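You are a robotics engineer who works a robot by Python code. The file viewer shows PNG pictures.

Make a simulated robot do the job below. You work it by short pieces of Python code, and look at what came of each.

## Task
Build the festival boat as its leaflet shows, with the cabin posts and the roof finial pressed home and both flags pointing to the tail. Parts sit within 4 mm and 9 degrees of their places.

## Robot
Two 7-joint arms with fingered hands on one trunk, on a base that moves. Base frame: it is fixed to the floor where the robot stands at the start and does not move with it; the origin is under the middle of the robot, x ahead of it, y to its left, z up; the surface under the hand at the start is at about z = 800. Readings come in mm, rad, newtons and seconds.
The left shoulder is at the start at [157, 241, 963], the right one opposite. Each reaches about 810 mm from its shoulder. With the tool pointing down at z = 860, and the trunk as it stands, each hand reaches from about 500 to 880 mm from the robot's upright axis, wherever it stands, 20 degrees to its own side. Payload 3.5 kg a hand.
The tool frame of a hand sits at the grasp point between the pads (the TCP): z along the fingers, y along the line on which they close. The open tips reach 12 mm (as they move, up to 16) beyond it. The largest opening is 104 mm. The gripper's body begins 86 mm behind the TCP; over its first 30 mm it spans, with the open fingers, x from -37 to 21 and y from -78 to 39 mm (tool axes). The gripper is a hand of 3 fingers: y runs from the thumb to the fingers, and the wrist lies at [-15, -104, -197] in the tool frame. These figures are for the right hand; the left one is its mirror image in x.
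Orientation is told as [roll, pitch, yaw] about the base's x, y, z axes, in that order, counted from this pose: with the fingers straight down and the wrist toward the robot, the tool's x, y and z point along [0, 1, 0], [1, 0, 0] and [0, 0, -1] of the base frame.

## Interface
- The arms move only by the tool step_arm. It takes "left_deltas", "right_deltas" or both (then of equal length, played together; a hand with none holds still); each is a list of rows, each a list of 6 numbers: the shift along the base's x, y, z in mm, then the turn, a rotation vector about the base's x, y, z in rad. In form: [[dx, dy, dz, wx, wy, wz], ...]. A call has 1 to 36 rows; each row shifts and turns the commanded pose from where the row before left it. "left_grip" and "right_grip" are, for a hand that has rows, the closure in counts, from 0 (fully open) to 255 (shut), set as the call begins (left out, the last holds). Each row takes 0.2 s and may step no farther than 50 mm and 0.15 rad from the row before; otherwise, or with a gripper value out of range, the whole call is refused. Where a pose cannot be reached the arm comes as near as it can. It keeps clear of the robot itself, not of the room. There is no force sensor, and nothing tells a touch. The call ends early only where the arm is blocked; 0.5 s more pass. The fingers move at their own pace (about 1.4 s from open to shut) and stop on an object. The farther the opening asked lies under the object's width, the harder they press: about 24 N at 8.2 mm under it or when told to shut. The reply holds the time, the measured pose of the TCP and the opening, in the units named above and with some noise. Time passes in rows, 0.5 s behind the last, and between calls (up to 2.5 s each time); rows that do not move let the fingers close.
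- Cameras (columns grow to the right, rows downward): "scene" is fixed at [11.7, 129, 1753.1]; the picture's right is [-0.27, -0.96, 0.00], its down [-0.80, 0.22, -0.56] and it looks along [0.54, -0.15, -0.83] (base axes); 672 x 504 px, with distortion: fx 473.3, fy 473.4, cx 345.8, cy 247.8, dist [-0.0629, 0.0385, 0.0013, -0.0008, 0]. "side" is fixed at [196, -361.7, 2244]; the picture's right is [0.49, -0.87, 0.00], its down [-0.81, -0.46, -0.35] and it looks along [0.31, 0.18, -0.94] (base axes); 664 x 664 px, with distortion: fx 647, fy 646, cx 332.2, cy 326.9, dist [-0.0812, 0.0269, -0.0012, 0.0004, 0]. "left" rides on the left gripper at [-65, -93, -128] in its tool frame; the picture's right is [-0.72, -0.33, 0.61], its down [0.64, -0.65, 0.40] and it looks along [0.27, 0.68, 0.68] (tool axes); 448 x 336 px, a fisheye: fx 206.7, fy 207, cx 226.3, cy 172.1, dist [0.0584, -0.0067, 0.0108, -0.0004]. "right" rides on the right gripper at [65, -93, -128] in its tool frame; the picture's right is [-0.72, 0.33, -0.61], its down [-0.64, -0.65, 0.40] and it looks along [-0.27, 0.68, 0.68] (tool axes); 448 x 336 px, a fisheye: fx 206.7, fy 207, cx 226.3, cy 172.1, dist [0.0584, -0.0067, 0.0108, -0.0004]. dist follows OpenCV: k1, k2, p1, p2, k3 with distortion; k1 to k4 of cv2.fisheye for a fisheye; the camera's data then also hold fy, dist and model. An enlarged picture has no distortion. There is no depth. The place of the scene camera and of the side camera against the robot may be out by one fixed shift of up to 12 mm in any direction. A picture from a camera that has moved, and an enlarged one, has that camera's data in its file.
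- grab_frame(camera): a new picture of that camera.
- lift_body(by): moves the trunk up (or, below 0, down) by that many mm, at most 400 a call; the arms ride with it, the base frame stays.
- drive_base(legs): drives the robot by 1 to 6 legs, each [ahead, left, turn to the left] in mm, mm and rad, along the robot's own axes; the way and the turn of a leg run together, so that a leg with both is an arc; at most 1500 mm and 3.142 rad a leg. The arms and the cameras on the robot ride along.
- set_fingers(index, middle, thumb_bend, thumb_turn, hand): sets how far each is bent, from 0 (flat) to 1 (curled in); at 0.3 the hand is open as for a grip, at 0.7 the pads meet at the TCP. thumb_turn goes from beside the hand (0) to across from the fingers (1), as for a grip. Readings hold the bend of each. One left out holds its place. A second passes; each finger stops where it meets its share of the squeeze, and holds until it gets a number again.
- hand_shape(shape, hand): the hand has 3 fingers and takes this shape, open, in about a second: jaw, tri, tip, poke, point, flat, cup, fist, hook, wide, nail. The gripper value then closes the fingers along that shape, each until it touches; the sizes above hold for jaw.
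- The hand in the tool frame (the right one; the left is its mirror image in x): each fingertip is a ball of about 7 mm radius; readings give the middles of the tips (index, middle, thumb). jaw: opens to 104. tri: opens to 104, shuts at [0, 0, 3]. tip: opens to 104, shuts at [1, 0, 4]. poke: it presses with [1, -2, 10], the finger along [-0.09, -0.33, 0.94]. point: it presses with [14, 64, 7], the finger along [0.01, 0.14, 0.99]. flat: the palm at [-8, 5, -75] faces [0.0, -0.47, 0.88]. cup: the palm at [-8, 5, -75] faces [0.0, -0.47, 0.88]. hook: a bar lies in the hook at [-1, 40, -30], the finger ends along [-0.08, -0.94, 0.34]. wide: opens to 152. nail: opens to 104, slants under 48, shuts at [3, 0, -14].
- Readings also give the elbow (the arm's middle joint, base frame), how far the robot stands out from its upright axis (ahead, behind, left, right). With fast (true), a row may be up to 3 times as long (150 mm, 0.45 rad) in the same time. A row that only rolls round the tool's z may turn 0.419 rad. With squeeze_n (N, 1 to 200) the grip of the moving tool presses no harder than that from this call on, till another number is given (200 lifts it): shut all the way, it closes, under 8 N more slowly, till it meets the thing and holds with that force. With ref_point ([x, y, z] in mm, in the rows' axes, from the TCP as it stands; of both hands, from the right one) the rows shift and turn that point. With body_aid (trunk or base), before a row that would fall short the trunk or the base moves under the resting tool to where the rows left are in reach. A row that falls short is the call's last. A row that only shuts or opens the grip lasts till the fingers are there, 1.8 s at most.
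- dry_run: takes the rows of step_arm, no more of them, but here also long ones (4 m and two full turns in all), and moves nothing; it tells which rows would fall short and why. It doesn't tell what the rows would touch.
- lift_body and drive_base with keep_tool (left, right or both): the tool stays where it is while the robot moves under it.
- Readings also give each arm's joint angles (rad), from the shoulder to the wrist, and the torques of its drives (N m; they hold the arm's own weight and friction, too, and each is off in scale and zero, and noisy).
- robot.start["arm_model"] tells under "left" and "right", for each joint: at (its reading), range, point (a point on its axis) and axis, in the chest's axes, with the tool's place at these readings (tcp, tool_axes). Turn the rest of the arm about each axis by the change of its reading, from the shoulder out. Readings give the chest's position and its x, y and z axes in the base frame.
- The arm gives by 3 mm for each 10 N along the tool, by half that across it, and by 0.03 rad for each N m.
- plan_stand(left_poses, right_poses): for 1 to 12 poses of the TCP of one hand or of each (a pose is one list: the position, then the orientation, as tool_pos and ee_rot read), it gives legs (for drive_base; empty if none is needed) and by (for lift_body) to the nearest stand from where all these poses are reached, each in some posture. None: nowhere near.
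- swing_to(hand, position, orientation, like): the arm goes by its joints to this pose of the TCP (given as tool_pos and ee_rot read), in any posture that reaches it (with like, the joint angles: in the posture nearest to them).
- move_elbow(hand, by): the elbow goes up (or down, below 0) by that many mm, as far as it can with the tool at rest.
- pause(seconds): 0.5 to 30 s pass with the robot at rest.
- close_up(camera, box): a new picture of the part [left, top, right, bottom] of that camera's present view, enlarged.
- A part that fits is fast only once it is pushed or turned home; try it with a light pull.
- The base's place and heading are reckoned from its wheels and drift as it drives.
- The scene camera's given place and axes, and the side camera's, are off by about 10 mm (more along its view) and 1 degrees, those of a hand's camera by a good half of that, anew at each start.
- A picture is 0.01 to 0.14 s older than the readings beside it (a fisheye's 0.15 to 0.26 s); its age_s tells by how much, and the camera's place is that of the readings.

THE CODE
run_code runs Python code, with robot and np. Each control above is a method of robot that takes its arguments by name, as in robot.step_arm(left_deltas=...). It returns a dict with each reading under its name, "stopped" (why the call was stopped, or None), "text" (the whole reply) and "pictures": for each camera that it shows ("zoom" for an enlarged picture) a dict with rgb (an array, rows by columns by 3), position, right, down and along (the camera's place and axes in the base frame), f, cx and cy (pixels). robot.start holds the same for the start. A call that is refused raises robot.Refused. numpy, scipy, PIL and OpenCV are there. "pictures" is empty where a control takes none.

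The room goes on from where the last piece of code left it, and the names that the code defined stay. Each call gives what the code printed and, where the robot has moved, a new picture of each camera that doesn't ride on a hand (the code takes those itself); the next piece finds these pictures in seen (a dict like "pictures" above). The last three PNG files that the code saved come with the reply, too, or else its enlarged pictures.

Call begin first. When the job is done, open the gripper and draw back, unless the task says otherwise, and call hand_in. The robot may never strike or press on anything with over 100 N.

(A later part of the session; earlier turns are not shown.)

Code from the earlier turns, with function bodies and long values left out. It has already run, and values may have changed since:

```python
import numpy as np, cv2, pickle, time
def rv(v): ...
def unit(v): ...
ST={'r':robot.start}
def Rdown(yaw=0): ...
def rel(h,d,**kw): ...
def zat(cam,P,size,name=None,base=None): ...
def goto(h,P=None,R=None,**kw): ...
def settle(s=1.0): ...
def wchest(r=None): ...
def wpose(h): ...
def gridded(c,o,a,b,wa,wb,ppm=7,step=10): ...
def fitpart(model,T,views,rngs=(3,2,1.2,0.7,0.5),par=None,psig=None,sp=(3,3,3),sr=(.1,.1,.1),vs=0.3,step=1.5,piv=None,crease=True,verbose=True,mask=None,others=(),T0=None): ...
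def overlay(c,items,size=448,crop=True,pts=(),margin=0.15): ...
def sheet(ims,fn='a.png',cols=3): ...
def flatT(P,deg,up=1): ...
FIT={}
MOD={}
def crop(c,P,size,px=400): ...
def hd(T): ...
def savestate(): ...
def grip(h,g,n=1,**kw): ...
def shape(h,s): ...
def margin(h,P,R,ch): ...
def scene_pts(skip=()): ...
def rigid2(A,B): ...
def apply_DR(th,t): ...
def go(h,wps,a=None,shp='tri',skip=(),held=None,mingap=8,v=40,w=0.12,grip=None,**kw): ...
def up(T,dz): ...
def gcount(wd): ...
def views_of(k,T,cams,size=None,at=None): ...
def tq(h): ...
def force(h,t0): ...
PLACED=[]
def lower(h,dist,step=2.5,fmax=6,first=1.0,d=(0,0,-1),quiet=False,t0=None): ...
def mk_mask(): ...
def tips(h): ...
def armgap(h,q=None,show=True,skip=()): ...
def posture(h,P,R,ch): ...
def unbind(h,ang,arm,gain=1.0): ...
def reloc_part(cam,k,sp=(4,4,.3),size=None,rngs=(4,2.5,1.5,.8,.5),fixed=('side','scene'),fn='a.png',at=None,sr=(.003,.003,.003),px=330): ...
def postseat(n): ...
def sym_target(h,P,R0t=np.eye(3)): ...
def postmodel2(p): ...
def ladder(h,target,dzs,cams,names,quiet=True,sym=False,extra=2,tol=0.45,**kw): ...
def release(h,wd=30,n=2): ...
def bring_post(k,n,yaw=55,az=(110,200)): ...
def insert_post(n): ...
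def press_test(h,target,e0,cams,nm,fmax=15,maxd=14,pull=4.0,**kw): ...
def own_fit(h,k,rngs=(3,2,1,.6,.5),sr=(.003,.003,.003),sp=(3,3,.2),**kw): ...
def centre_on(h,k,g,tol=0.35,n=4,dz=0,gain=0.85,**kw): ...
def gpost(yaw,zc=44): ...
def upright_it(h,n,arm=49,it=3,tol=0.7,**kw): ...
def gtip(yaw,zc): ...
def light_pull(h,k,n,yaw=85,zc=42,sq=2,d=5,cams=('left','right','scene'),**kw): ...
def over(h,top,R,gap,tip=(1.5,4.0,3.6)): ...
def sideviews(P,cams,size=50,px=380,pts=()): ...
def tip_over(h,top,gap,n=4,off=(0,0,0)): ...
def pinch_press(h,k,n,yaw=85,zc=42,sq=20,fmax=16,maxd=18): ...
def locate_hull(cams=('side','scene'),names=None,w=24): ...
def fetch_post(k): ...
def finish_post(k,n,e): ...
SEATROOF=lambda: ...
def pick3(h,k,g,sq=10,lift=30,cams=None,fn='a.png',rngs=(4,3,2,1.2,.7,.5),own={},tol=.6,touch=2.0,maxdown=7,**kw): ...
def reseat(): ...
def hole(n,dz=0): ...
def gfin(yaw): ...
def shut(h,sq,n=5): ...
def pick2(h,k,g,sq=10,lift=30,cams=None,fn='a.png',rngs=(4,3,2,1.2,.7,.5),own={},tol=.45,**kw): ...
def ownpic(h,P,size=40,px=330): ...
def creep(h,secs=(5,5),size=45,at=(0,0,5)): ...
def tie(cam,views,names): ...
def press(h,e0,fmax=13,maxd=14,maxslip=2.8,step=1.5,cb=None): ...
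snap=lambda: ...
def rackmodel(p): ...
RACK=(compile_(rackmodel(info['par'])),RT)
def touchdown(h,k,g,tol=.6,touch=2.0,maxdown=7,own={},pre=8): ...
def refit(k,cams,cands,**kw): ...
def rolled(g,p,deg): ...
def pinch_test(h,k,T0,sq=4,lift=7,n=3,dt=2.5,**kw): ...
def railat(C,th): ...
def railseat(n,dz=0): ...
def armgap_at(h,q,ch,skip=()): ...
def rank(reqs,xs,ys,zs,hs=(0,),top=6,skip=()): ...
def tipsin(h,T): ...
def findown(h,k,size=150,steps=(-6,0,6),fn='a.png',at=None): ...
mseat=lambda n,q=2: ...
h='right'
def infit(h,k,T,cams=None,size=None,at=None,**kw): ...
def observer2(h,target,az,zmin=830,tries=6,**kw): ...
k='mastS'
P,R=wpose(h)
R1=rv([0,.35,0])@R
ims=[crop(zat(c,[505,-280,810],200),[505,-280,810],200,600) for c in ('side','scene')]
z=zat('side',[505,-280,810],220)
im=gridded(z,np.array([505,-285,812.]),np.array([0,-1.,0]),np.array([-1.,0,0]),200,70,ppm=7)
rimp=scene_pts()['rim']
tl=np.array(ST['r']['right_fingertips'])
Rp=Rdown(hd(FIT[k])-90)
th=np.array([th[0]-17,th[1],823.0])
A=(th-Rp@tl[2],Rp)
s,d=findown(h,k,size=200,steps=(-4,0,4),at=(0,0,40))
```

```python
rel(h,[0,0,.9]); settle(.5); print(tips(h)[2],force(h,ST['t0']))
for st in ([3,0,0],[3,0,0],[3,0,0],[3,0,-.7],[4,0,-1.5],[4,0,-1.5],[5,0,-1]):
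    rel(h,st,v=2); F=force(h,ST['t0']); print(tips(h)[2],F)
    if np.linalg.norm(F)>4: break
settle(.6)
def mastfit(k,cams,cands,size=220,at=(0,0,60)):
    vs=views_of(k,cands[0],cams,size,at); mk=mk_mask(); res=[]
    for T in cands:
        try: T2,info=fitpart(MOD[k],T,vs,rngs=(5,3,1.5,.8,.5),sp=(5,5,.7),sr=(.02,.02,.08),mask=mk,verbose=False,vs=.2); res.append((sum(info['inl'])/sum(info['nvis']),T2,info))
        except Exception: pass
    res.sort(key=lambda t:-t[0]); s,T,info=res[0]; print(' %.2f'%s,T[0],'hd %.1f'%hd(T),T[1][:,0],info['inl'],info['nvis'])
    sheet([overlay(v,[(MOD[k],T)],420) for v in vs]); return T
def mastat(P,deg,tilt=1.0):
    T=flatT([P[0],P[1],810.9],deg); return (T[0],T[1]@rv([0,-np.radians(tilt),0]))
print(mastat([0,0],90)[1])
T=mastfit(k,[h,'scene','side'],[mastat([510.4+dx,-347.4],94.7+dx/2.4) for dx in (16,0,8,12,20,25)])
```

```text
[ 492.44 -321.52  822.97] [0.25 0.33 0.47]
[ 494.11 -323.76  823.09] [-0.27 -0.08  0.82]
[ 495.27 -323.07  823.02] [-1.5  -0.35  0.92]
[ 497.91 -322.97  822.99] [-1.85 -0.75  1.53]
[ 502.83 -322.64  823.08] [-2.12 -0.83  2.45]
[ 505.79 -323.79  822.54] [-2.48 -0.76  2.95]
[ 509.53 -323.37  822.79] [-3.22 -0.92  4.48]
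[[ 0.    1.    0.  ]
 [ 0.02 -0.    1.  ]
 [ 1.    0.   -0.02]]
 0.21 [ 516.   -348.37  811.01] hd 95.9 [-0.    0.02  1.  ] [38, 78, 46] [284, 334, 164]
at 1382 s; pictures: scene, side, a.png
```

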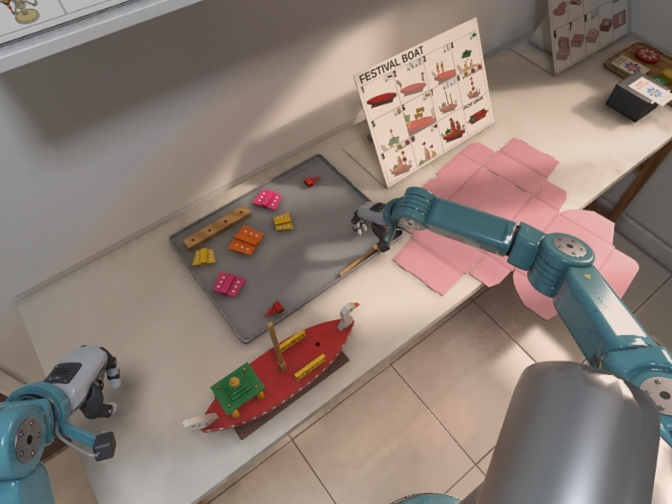

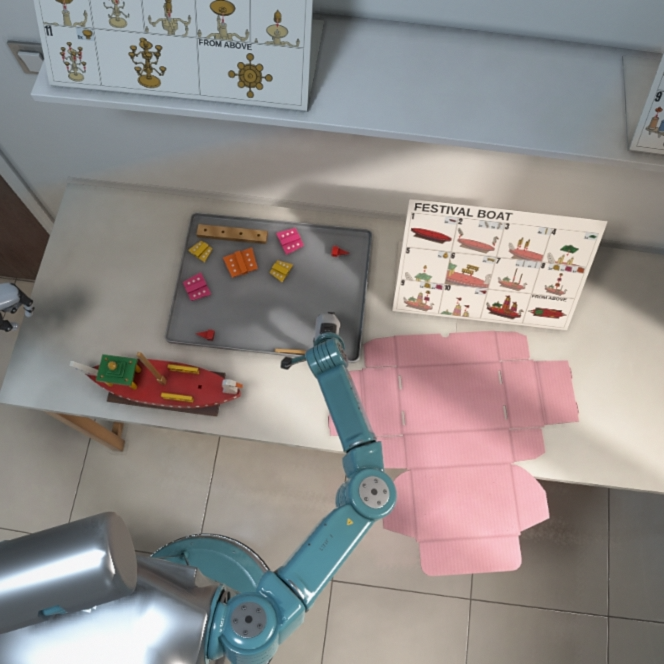

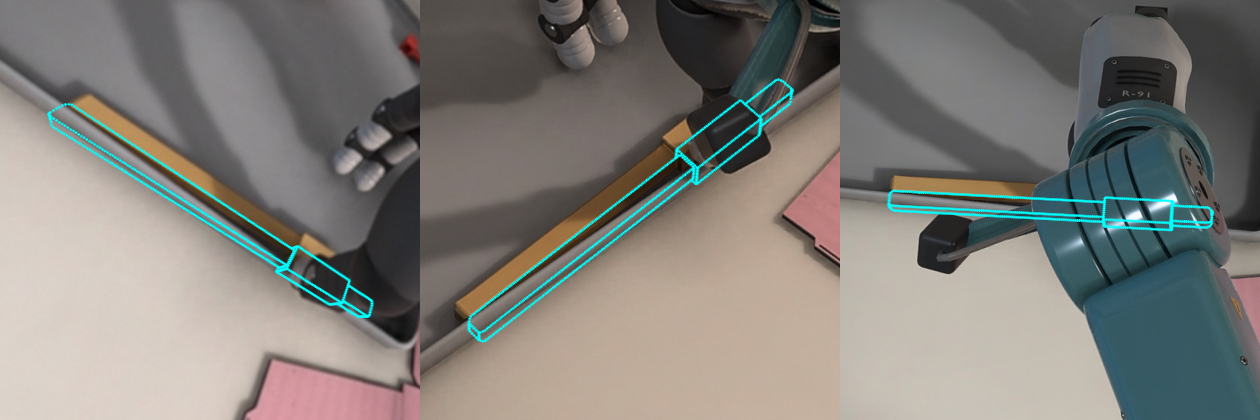

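```python
rel(h,[-2,0,6],v=3); rel(h,[0,0,40],v=15); go(h,[([560,-440,980],Rdown(10))],shp='tri',mingap=15); settle(.8)
old={n:FIT[n] for n in FIT if n not in PLACED}; A_=[];B_=[]
def moved(T,th,t,c=np.array([510.,30,0])): D=rv([0,0,np.radians(th)]); return (c+D@(T[0]-c)+[t[0],t[1],0],D@T[1])
import io,contextlib
for n in old:
    if n=='mastS': FIT[n]=mastfit(n,['side','scene'],[moved(old[n],th,t) for th in (1.5,2,2.5) for t in ((0,0),(0,3),(2,0))])
    else:
        with contextlib.redirect_stdout(io.StringIO()) as b: FIT[n]=refit(n,['side','scene'],[moved(old[n],th,t) for th in (1.5,2.2) for t in ((0,0),(0,3))],size=140)
        print(n,b.getvalue().split('\n')[0])
    A_.append(old[n][0]); B_.append(FIT[n][0]); print('   moved',FIT[n][0]-old[n][0],'%.1f'%(hd(FIT[n])-hd(old[n])))
th,t,e=rigid2(np.array(A_),np.array(B_)); print(np.degrees(th),t,e); TRAY=[th,t]
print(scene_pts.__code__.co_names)
c=zat('side',[660,-170,805],560); sheet([overlay(c,[(MOD[n],FIT[n]) for n in old],900,crop=False)],cols=1)
```

```text
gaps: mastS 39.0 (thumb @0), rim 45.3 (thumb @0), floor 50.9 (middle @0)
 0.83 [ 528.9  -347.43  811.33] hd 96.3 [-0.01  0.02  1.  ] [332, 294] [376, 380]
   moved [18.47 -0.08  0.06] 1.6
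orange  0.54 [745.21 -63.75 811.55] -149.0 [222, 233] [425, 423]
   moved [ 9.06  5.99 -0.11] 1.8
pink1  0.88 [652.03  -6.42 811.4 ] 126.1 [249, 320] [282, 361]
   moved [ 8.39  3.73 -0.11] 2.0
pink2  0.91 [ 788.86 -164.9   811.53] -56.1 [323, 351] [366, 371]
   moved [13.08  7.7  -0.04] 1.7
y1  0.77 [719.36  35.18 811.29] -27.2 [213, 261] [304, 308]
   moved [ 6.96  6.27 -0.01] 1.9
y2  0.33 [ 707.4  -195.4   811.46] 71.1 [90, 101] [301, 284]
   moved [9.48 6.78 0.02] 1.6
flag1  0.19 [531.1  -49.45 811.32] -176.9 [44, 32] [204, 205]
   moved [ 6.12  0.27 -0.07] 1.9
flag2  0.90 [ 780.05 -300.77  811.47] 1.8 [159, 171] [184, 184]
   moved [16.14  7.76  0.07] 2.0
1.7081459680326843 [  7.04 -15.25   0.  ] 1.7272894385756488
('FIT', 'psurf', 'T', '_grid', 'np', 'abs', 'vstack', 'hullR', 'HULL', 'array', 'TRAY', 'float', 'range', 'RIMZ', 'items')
at 1386 s; pictures: scene, side, a.png
```

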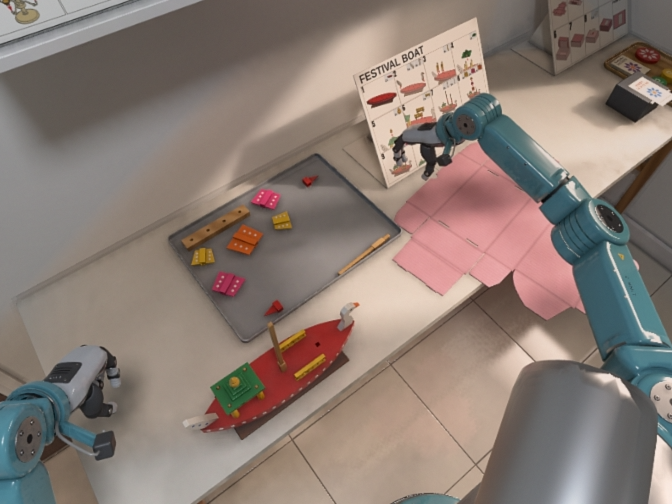

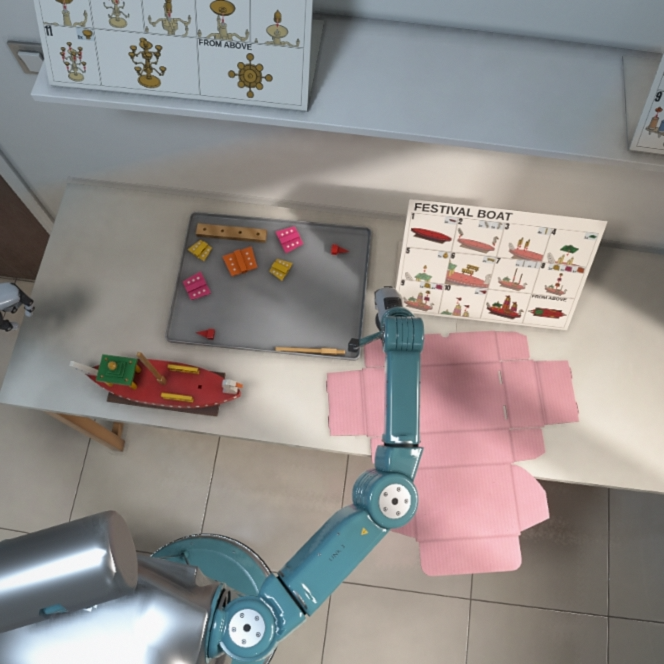

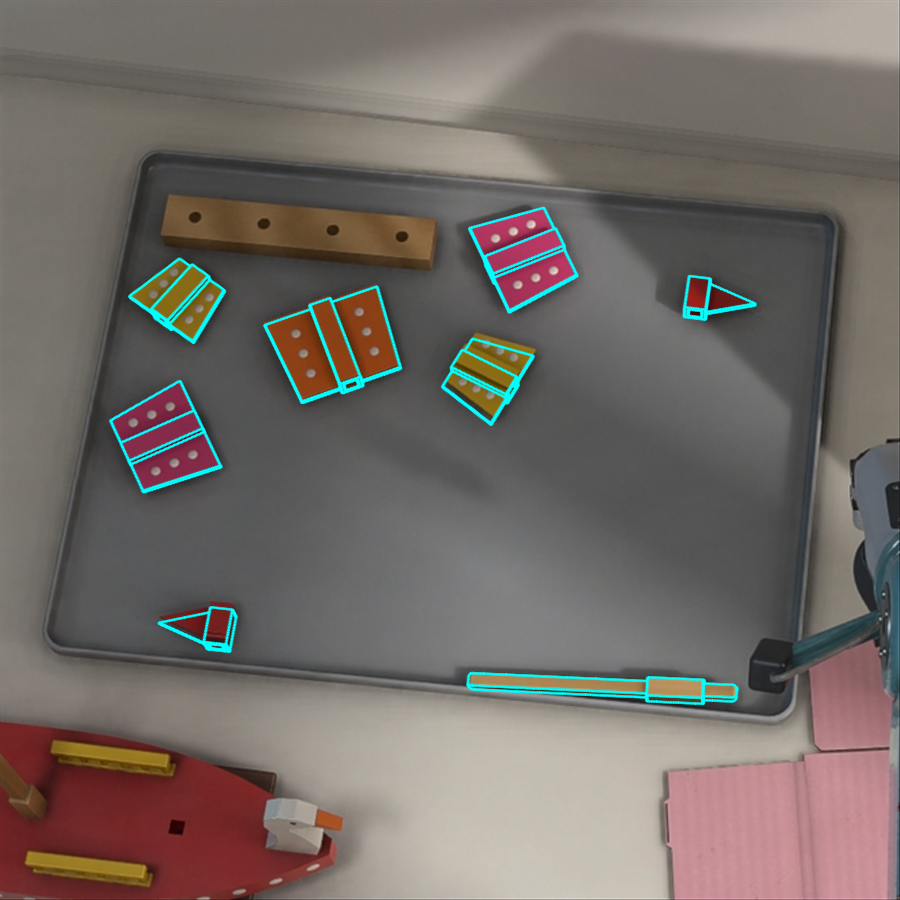

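```python
good=['pink1','pink2','y1','flag2','mastS']; th,t,e=rigid2(np.array([old[n][0] for n in good]),np.array([FIT[n][0] for n in good])); print(np.degrees(th),t,e); TRAYMOVE=(th,t)
D=rv([0,0,th])
for n in ('orange','y2','flag1','y1'):
    G0=(D@old[n][0]+t,D@old[n][1]); FIT[n]=refit(n,['side','scene'],[G0,(G0[0]+[2,0,0],G0[1])],size=140); print('  ',n,FIT[n][0]-G0[0])
RACK=(RACK[0],(D@RACK[1][0]+t,D@RACK[1][1]))
import dis; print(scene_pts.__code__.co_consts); print([ (i.opname,i.argval) for i in dis.get_instructions(scene_pts)][-150:] if False else '')
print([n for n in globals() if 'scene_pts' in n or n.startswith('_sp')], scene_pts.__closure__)
ims=[]
for c in ('side','scene'):
    z=zat(c,[515,-300,812],110); ims.append(gridded(z,np.array([515,-300,813.]),np.array([0,-1.,0]),np.array([1.,0,0]),90,50,ppm=10,step=5))
sheet(ims,'a.png',cols=1)
```

```text
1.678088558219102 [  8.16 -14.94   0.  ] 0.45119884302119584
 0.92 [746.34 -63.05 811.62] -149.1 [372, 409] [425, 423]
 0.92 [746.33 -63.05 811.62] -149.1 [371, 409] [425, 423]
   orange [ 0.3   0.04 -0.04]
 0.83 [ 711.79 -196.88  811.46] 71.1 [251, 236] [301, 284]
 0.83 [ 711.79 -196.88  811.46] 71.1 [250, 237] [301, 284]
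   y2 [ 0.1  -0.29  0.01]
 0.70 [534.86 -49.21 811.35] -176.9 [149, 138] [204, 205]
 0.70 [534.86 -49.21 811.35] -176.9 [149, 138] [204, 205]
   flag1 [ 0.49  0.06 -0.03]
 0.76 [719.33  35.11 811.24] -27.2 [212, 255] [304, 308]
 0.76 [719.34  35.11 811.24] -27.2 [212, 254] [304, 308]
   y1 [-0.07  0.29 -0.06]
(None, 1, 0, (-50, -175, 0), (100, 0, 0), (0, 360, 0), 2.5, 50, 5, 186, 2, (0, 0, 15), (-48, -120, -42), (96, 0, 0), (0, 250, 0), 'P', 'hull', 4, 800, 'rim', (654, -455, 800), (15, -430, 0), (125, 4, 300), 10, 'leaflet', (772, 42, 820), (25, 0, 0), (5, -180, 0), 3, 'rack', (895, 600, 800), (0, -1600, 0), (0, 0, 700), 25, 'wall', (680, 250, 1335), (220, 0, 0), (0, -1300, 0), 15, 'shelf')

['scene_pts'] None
at 1386 s; pictures: a.png
```

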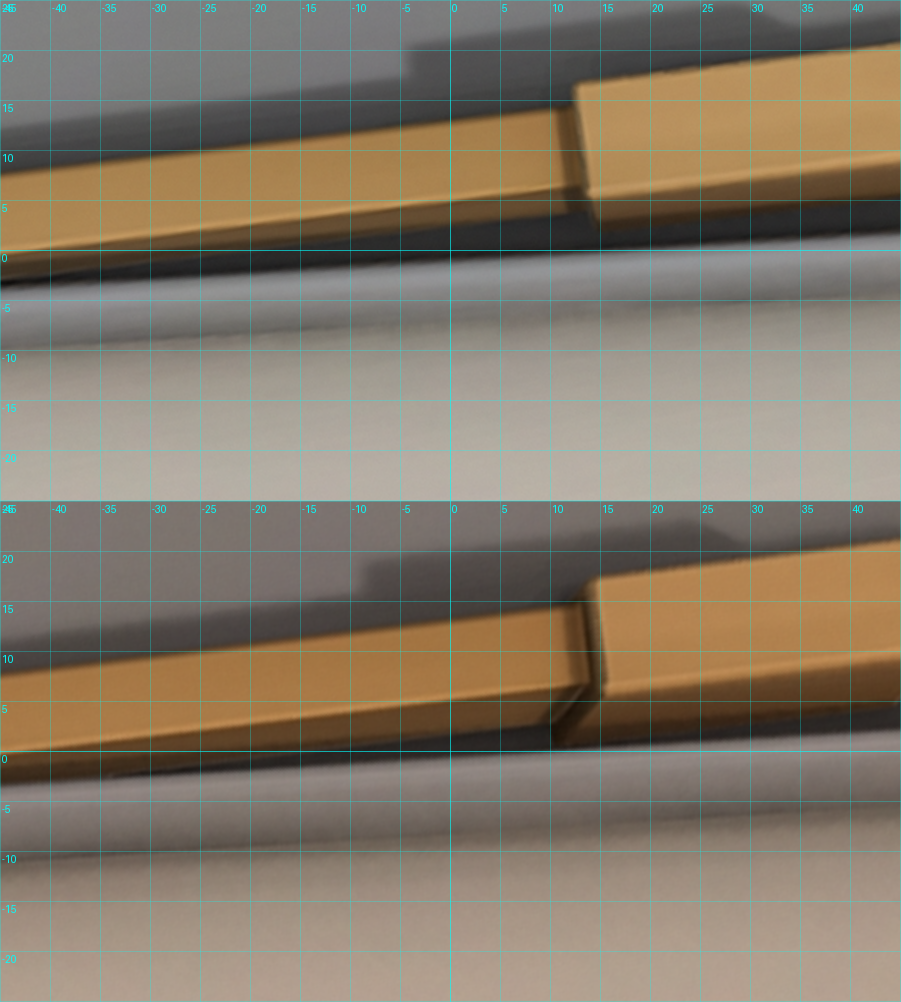

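```python
z=zat('side',[685,-170,812],640)
im=gridded(z,np.array([685,-170,815.]),np.array([0,-1.,0]),np.array([-1.,0,0]),540,420,ppm=2.4,step=20); sheet([im],'a.png',cols=1)
```

```text
at 1386 s; pictures: a.png
```

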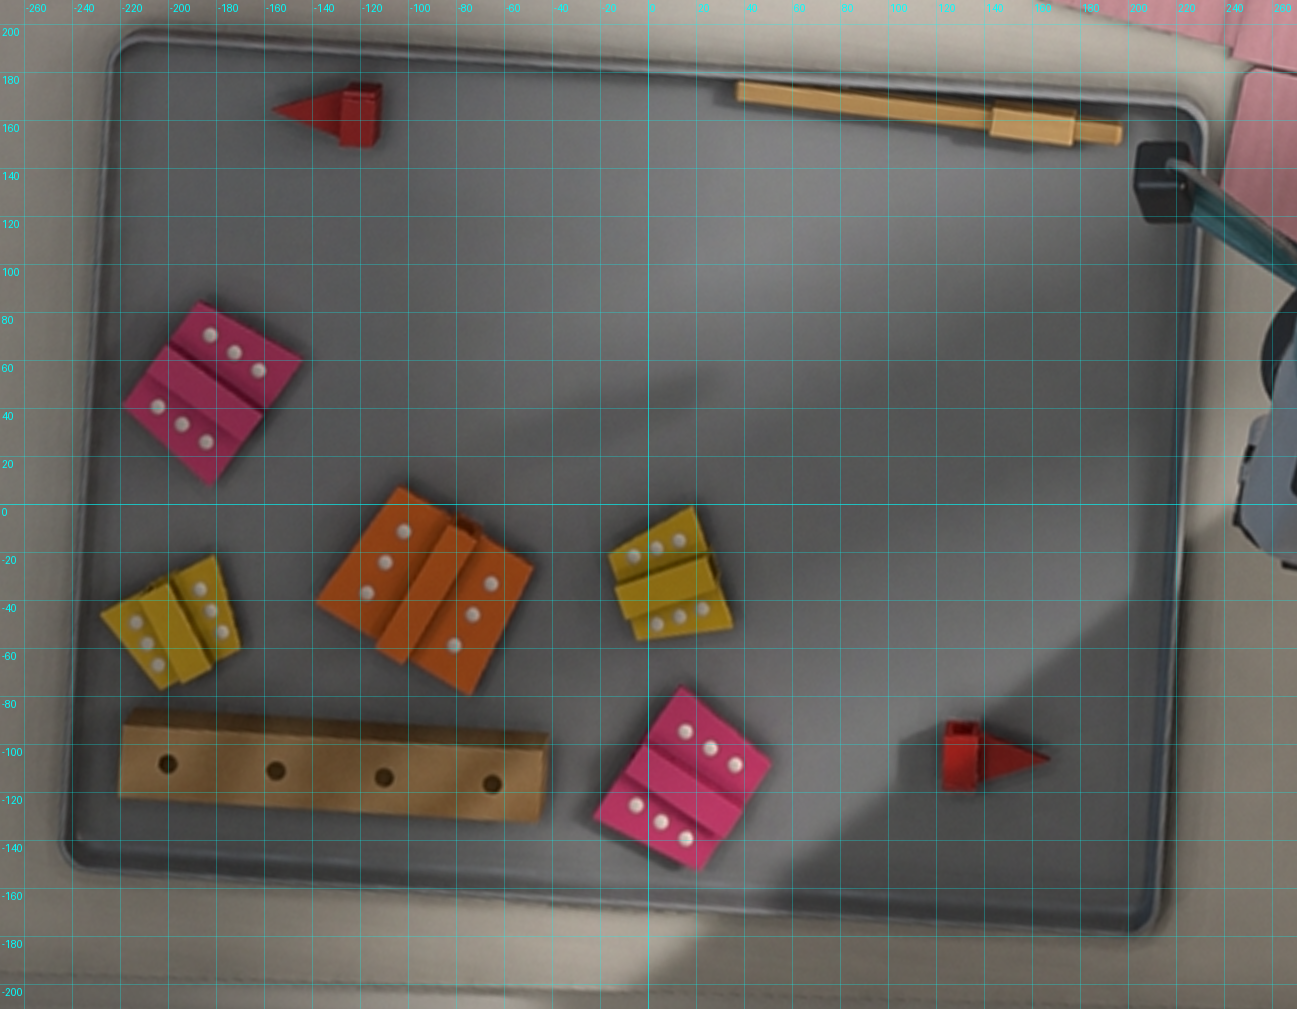

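```python
TRAY=[(492.2,49.2),(520.8,-399.8),(860.8,-380.2),(833.2,70.8)]; RIMZ=816.
_sp0=scene_pts
def scene_pts(skip=()):
    d=_sp0(skip)
    if 'rack' in d: d['rack']=d['rack']@rv([0,0,TRAYMOVE[0]]).T+TRAYMOVE[1]
    return d
sp=scene_pts(); print(sp['rim'].min(0),sp['rim'].max(0),sp['rack'].min(0),sp['rack'].max(0)); savestate()
shape(h,'poke'); settle(.6); tl=np.array(ST['r']['right_fingertips']); print(tl)
Rp=Rdown(10); B0=np.array([530.3,-380,814.]); A=(B0-Rp@tl[0],Rp)
go(h,[up(A,120),up(A,30)],shp='tip',a=8,mingap=10,v=25); settle(.8); s,d=findown(h,k,size=200,steps=(-3,0,3),at=(0,0,40)); print(tips(h))
```

```text
[ 492.2 -399.8  800. ] [860.8  70.8 816. ] [ 778.59 -130.13  820.  ] [813.85  50.38 820.  ]
[[  1.9   0.2   2.7]
 [ -9.   -3.9 -47.3]
 [  6.3  -2.7 -39.8]]
 gaps: rim 20.2 (thumb @8), mastS 23.9 (index @8), floor 31.3 (index @8)
 found 0.70 drift [-0.21  0.53  0.02] -0.27 deg
[[ 531.45 -377.51  846.08]
 [ 529.47 -388.66  896.16]
 [ 527.84 -374.37  889.28]]
at 1391 s; pictures: scene, side, a.png
```

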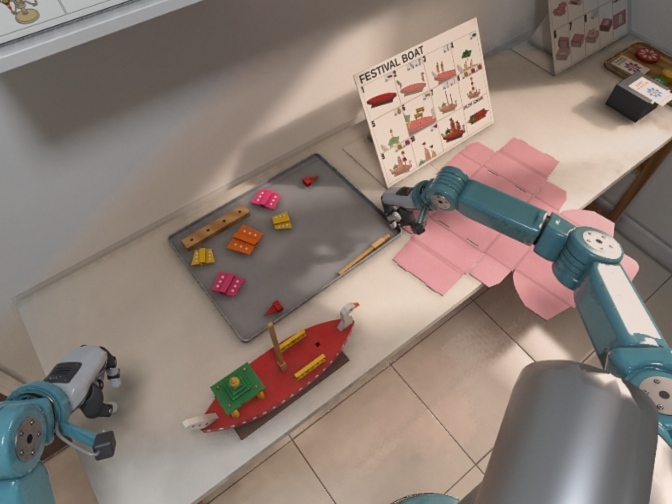

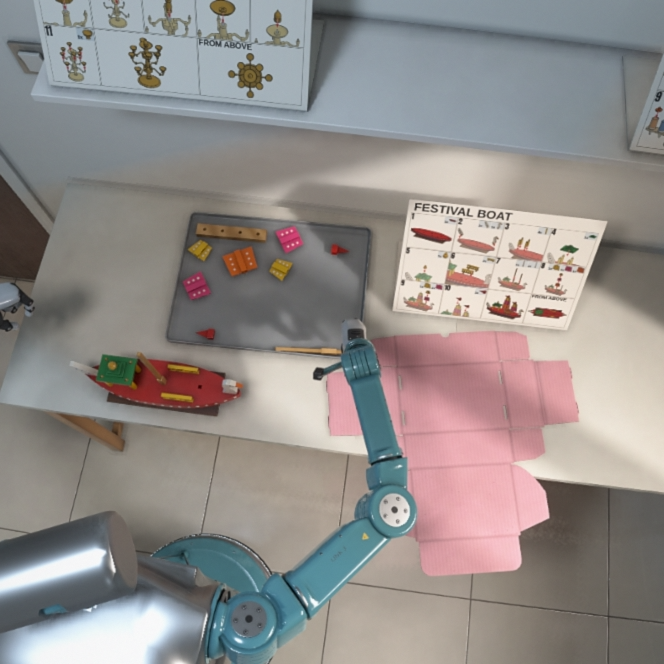

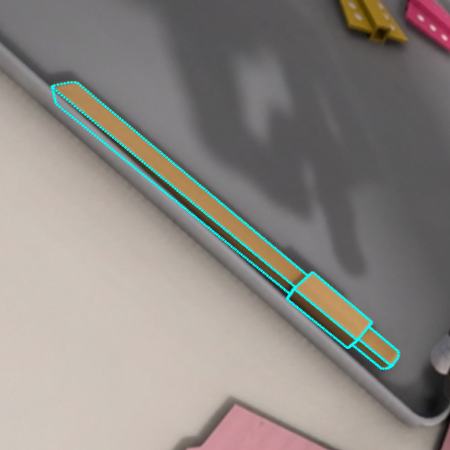

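```python
apply_DR(0,d); e=np.array([530.8,-380,818])-tips(h)[0]; rel(h,e,v=5); settle(.6); e=np.array([530.8,-380,816])-tips(h)[0]; rel(h,e*[.8,.8,1],v=3); settle(.5); print(tips(h)[0])
ok,dd=lower(h,7,step=.75,fmax=1.5); print(tips(h)[0]); t0=ST['t0']
rel(h,[0,0,2.6],v=2); settle(.5); print(tips(h)[0],force(h,t0)); ims=[ownpic(h,tips(h)[0]+[0,25,0],110,400)]
for st in [[0,4,0]]+[[2.3,4.4,0]]*5:
    rel(h,st,v=2); F=force(h,t0); print(tips(h)[0],F)
    if np.linalg.norm(F)>1.8: break
settle(.6); ims.append(ownpic(h,tips(h)[0]+[0,25,0],110,400)); ims.append(crop(zat('scene',[530,-280,810],220),[530,-280,810],220,400)); sheet(ims)
```

```text
[ 530.55 -380.18  814.67]
 lower 1.8:[1.6, 0.2, -1.6] 2.5:[-0.2, 0.2, 0.4] 3.2:[1.2, 0.2, -0.8] 4.0:[-0.3, 0.2, 2.0]
 moved [ 1.53  0.32 -3.35] cmd 4.0 F [2.13 0.37 0.1 ]
[ 530.53 -379.11  812.23]
[ 532.89 -380.19  813.1 ] [ 0.79  0.1  -0.8 ]
[ 532.73 -377.57  813.57] [ 0.8  -0.21 -0.53]
[ 534.15 -372.78  813.87] [ 1.22 -0.06 -1.33]
at 1401 s; pictures: scene, side, a.png
```

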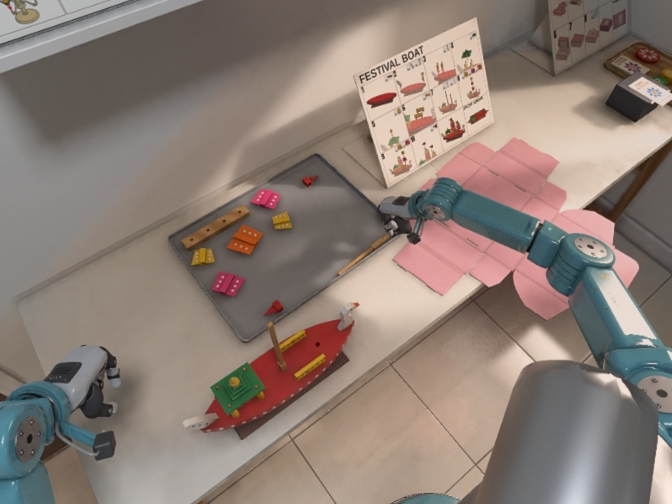

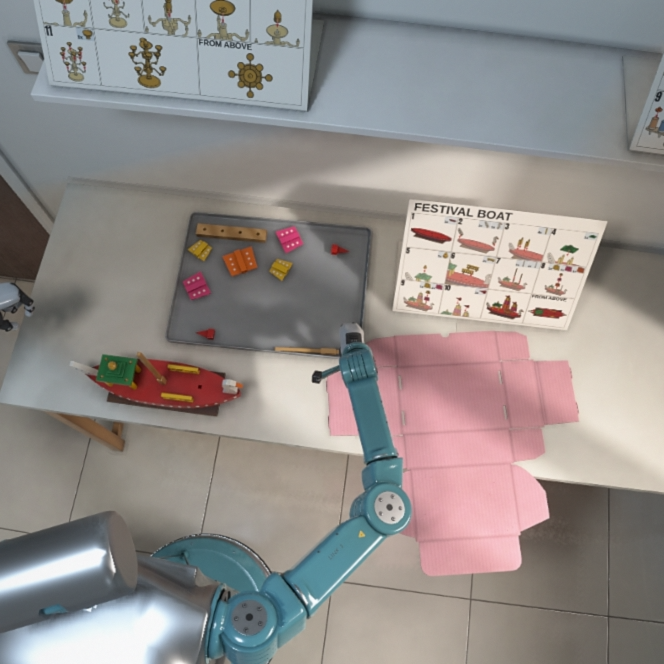

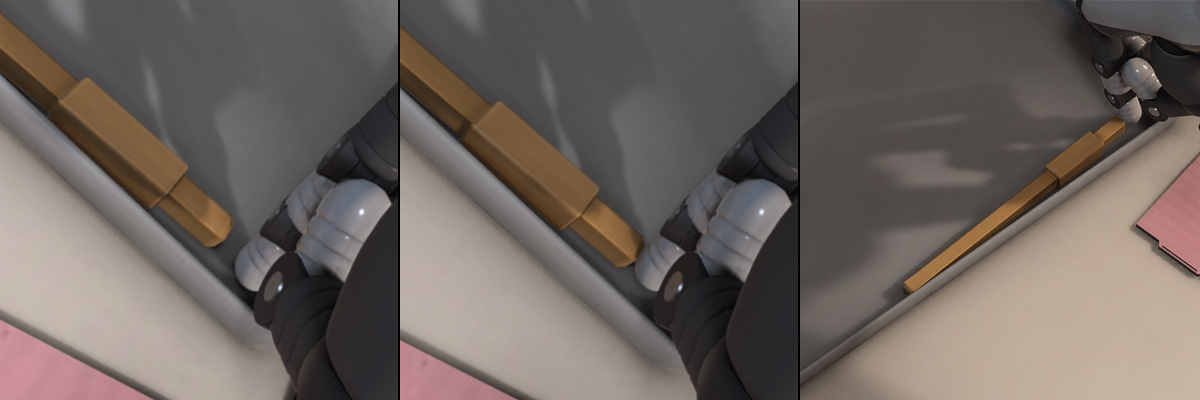

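```python
rel(h,[0,-4,0],v=2); settle(.5); rel(h,[528.8-tips(h)[0][0],0,0],v=2); settle(.5); print(tips(h)[0],force(h,t0)); ims=[ownpic(h,tips(h)[0]+[0,25,0],110,400)]
for st in [[.5,3,0]]+[[2.4,4.4,0]]*6:
    rel(h,st,v=2); F=force(h,t0); print(tips(h)[0],F)
    if F[0]<-1.8 or abs(F[1])>1.5 or F[2]>2.2: break
settle(.6); ims.append(ownpic(h,tips(h)[0]+[0,25,0],110,400)); ims.append(crop(zat('scene',[530,-280,810],220),[530,-280,810],220,400)); sheet(ims)
```

```text
[ 529.08 -376.47  813.8 ] [ 0.95  0.2  -0.84]
[ 530.   -372.11  813.79] [ 0.63  0.34 -0.66]
[ 531.58 -368.86  813.78] [ 1.43  0.07 -1.5 ]
[ 534.82 -364.13  813.09] [-0.16 -0.07  0.24]
[ 536.5  -359.8   814.35] [ 0.95 -0.07 -0.5 ]
[ 540.11 -355.73  813.56] [ 0.59 -0.24 -0.61]
[ 543.38 -352.9   812.69] [ 0.45 -0.13 -1.05]
[ 545.75 -346.31  814.11] [ 0.27 -0.27 -0.66]
at 1411 s; pictures: scene, side, a.png
```

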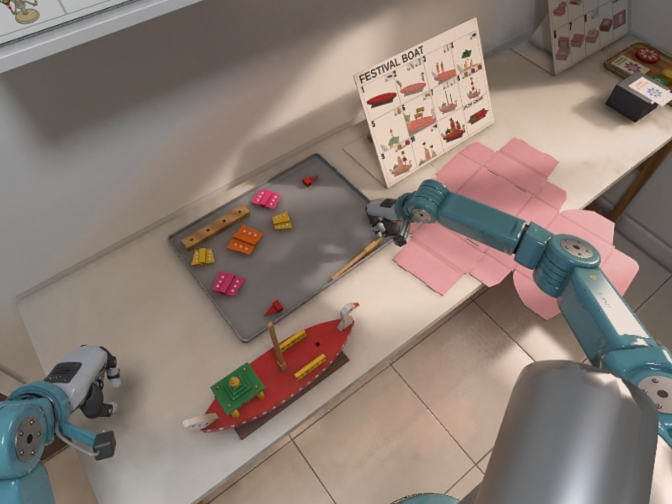

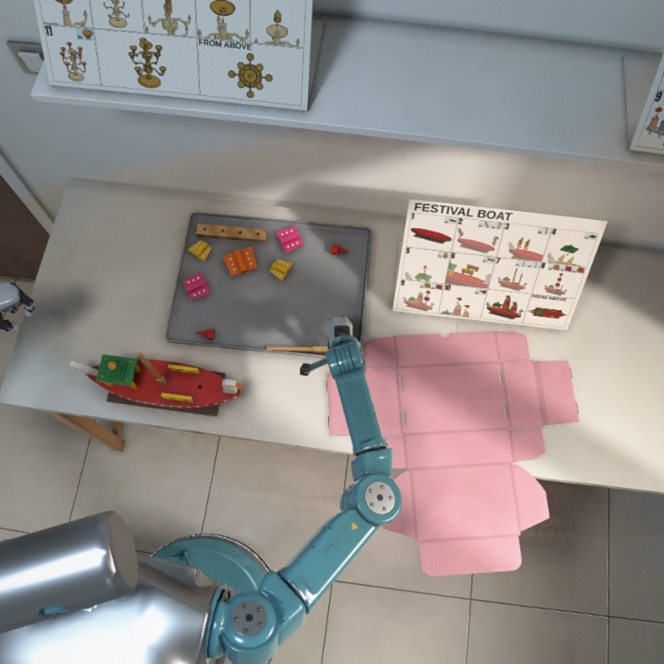

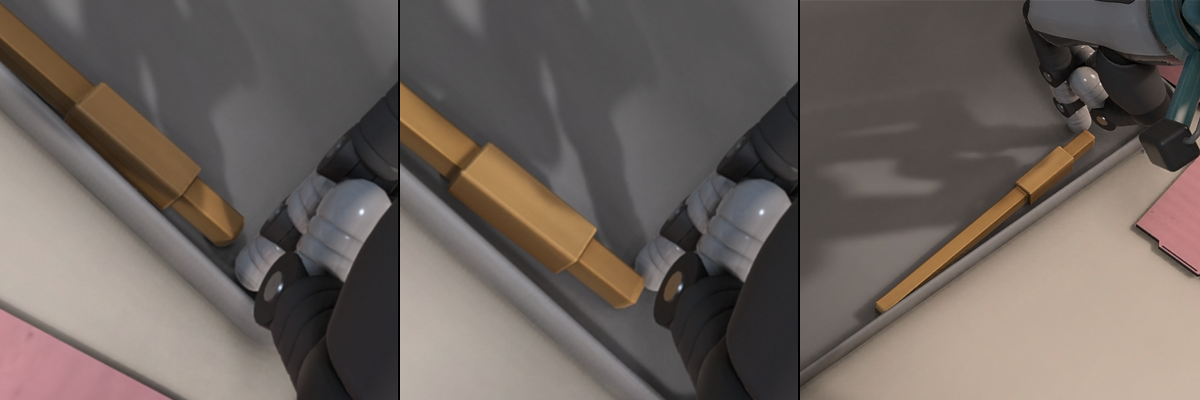

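```python
rel(h,[4,-3,0],v=3); rel(h,[0,0,25],v=10); settle(.6)
T=mastfit(k,[h,'scene','side'],[mastat([528.9+dx,-347.4+dy],96.3+dx/2.2) for dx in (0,4,8) for dy in (18,22,26)]); FIT[k]=T
def rimgap(P):
    a,b=np.array(TRAY[0]),np.array(TRAY[1]); u=unit(np.append(b-a,0))[:2]; n=np.array([-u[1],u[0]]); return (np.asarray(P)[:2]-a)@n
for zz in (-20,0,35,60,100,143): p=T[0]+T[1]@[0,0,zz]; print(zz,p,'%.1f'%rimgap(p))
```

```text
0.76 [ 531.02 -326.63  810.95] hd 98.1 [-0.02  0.02  1.  ] [218, 312, 287] [362, 380, 340]
-20 [ 533.82 -346.42  811.43] 16.4
0 [ 531.02 -326.63  810.95] 14.9
35 [ 526.12 -291.98  810.09] 12.2
60 [ 522.61 -267.24  809.49] 10.2
100 [ 517.01 -227.64  808.51] 7.2
143 [ 510.99 -185.08  807.47] 3.9
at 1413 s; pictures: scene, side, a.png
```

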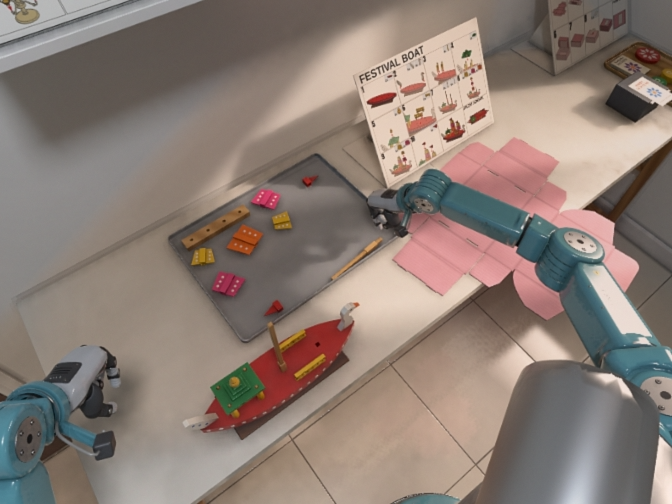

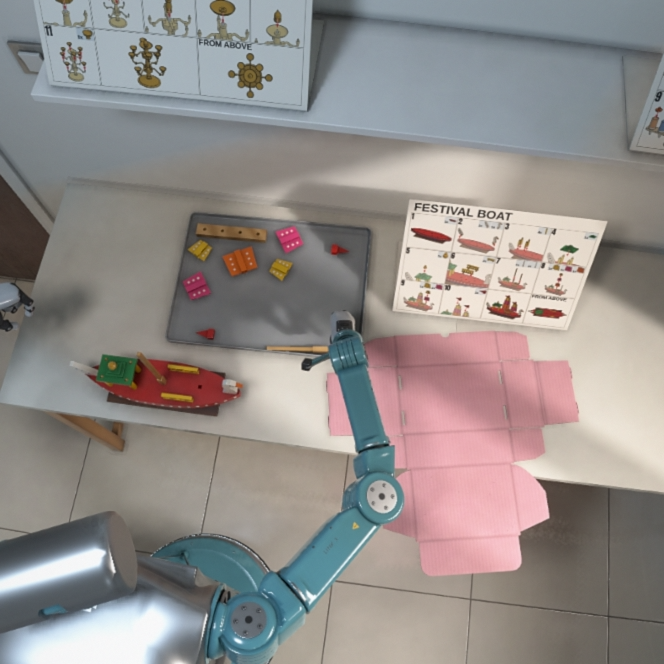

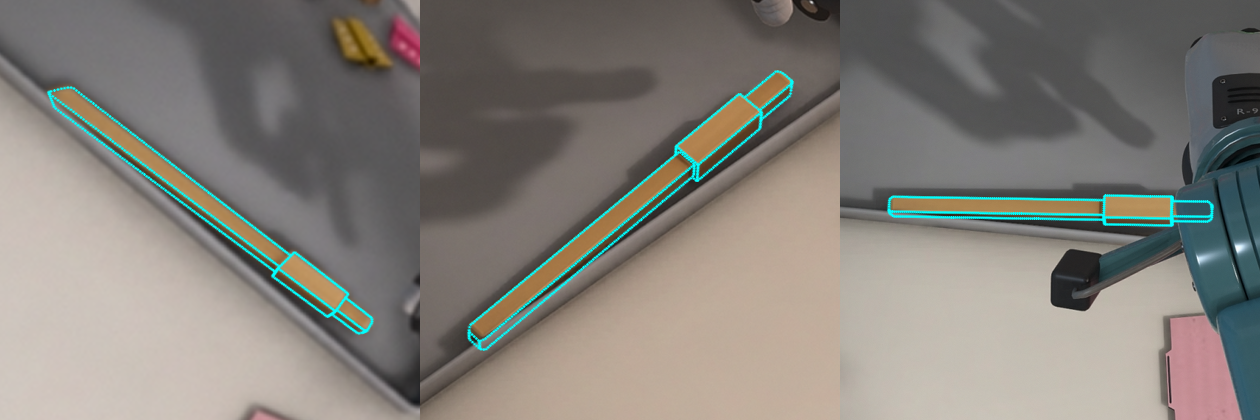

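```python
def tipto(p,v=4,n=2,i=0,tol=.7):
    for j in range(n):
        e=np.array(p,float)-np.mean([tips(h)[i]],0)
        if np.linalg.norm(e)<tol: break
        rel(h,e*(1 if j==0 else .75),v=v); settle(.5)
tipto([528.0,-359,826],v=8); tipto([528.0,-359,813.8]); print(tips(h)[0],rimgap(tips(h)[0]),force(h,t0)); ims=[ownpic(h,tips(h)[0]+[0,25,0],110,400)]
for st in [[.3,4,0],[1,4,0],[2,4,0],[3,3,0],[5,3,0],[6,3,0],[6,2,0],[6,2,0],[6,2,0],[6,2,0]]:
    rel(h,st,v=2); F=force(h,t0); print(tips(h)[0],F)
    if F[0]<-1.8 or abs(F[1])>1.5 or F[2]>2.2: break
settle(.6); ims.append(ownpic(h,tips(h)[0]+[0,25,0],110,400)); ims.append(crop(zat('scene',[530,-280,810],220),[530,-280,810],220,400)); sheet(ims)
```

```text
[ 527.99 -357.91  813.23] 9.839998335170476 [ 0.96 -0.11 -0.85]
[ 528.61 -355.58  813.06] [ 1.03 -0.03 -1.21]
[ 530.45 -349.76  813.02] [ 0.93  0.21 -1.24]
[ 532.01 -345.92  813.63] [ 1.14  0.03 -1.38]
[ 534.91 -344.08  813.19] [ 0.86 -0.03 -1.12]
[ 539.68 -341.17  813.37] [ 0.3  -0.25 -0.87]
[ 546.35 -336.16  813.7 ] [ 0.03 -0.3  -0.8 ]
[ 552.81 -336.66  813.83] [ 0.52 -0.31 -0.99]
[ 557.19 -334.58  815.02] [ 1.7  -0.04 -2.21]
[ 562.61 -331.78  815.84] [ 0.87 -0.35 -1.49]
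[ 569.51 -329.23  813.78] [ 0.58 -0.5  -1.53]
at 1429 s; pictures: scene, side, a.png
```

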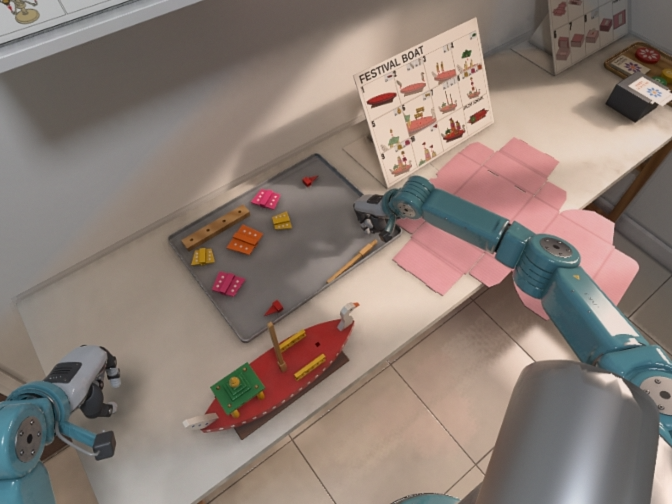

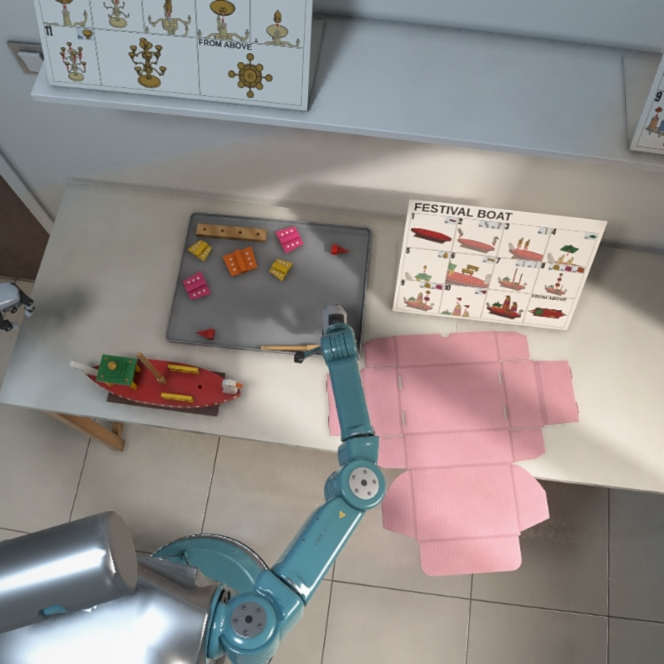

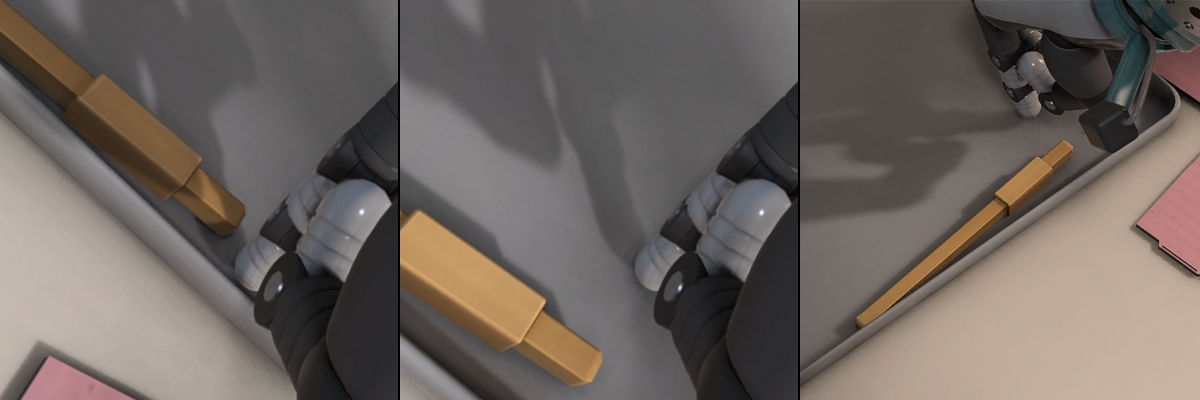

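```python
rel(h,[0,0,25],v=10); settle(.6)
T=mastfit(k,[h,'scene','side'],[mastat([531+dx,-326.6+dy],98.1+dx/2.2) for dx in (3,7,11) for dy in (10,14,18)]); FIT[k]=T
for zz in (-20,0,35,60,100,143): p=T[0]+T[1]@[0,0,zz]; print(zz,p,'%.1f'%rimgap(p))
```

```text
0.62 [ 532.15 -312.21  811.49] hd 99.3 [-0.01  0.02  1.  ] [167, 306, 171] [361, 380, 299]
-20 [ 535.39 -331.94  811.91] 18.9
0 [ 532.15 -312.21  811.49] 16.9
35 [ 526.48 -277.68  810.74] 13.4
60 [ 522.44 -253.01  810.2 ] 11.0
100 [ 515.96 -213.55  809.35] 7.0
143 [ 509.   -171.13  808.43] 2.8
at 1431 s; pictures: scene, side, a.png
```

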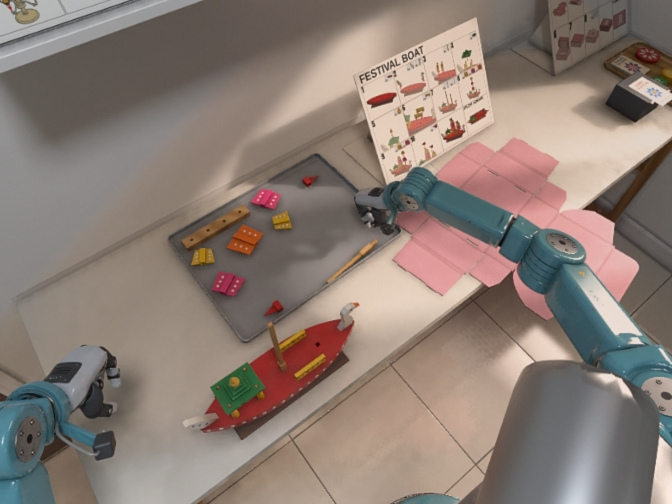

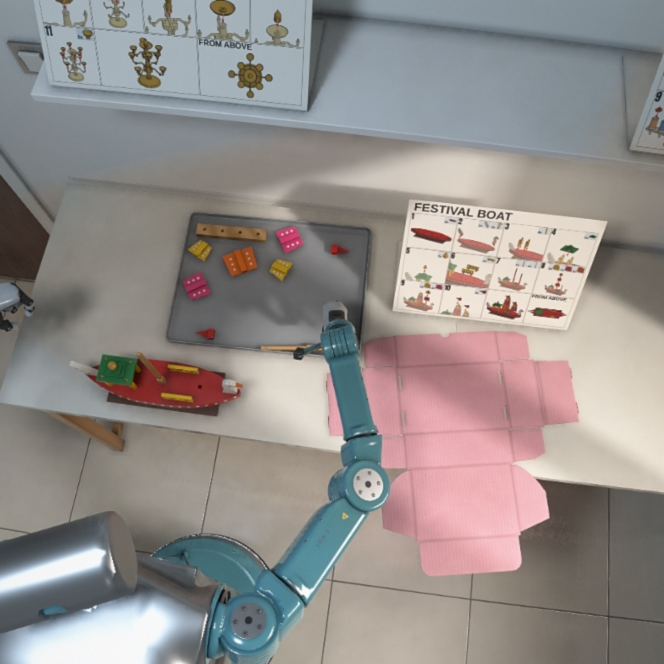

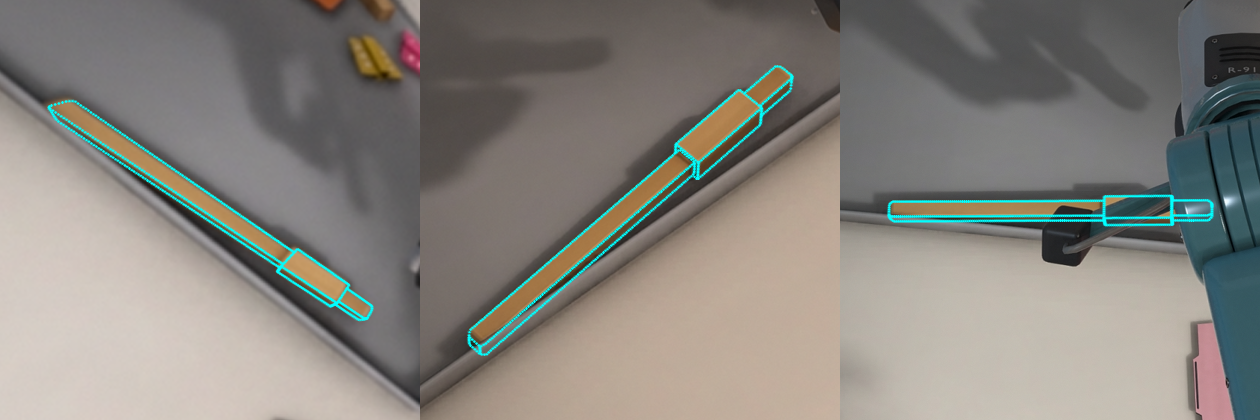

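```python
p=T[0]+T[1]@[0,0,-12]; p[0]-=rimgap(p)-9.3; tipto([p[0],p[1],828],v=8,n=3); t0=tq(h); print(tips(h)[0],rimgap(tips(h)[0]))
for i in range(7):
    rel(h,[0,0,-2],v=2); F=force(h,t0); print(tips(h)[0],F)
    if F[2]>2.5: break
settle(.5); ims=[ownpic(h,tips(h)[0]+[0,25,0],110,400)]
if tips(h)[0][2]<816.5:
  for st in [[3,0,0],[4,.5,0]]+[[6,1.5,0]]*5:
    rel(h,st,v=2); F=force(h,t0); print(tips(h)[0],F)
    if F[0]<-2.2 or abs(F[1])>1.5 or F[2]>2.8: break
settle(.6); ims.append(ownpic(h,tips(h)[0]+[0,25,0],110,400)); ims.append(crop(zat('scene',[530,-280,810],220),[530,-280,810],220,400)); sheet(ims)
```

```text
[ 525.26 -324.12  827.73] 9.259350383199832
[ 525.47 -325.01  825.92] [-0.68 -0.27  0.45]
[ 525.18 -324.01  823.3 ] [-0.42 -0.34  0.46]
[ 525.44 -323.73  821.33] [-0.9  -0.41  0.76]
[ 524.81 -324.39  819.41] [-0.46 -0.34  0.39]
[ 525.4  -323.7   817.46] [ 0.29 -0.   -0.18]
[ 525.45 -323.52  815.68] [-0.47 -0.35  0.26]
[ 524.78 -323.8   813.89] [-0.49 -0.35  0.45]
[ 527.65 -323.93  813.58] [-0.28 -0.28 -0.2 ]
[ 531.4  -323.54  813.  ] [ 0.05 -0.12 -0.37]
[ 538.1  -322.44  813.45] [ 0.16 -0.39 -0.65]
[ 543.6  -320.11  813.6 ] [-0.22 -0.27 -0.33]
[ 550.04 -319.32  813.1 ] [-0.11 -0.29 -0.7 ]
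[ 554.87 -318.12  813.83] [ 0.16 -0.48 -0.84]
[ 560.18 -315.5   813.11] [ 0.08 -0.51 -0.72]
at 1446 s; pictures: scene, side, a.png
```

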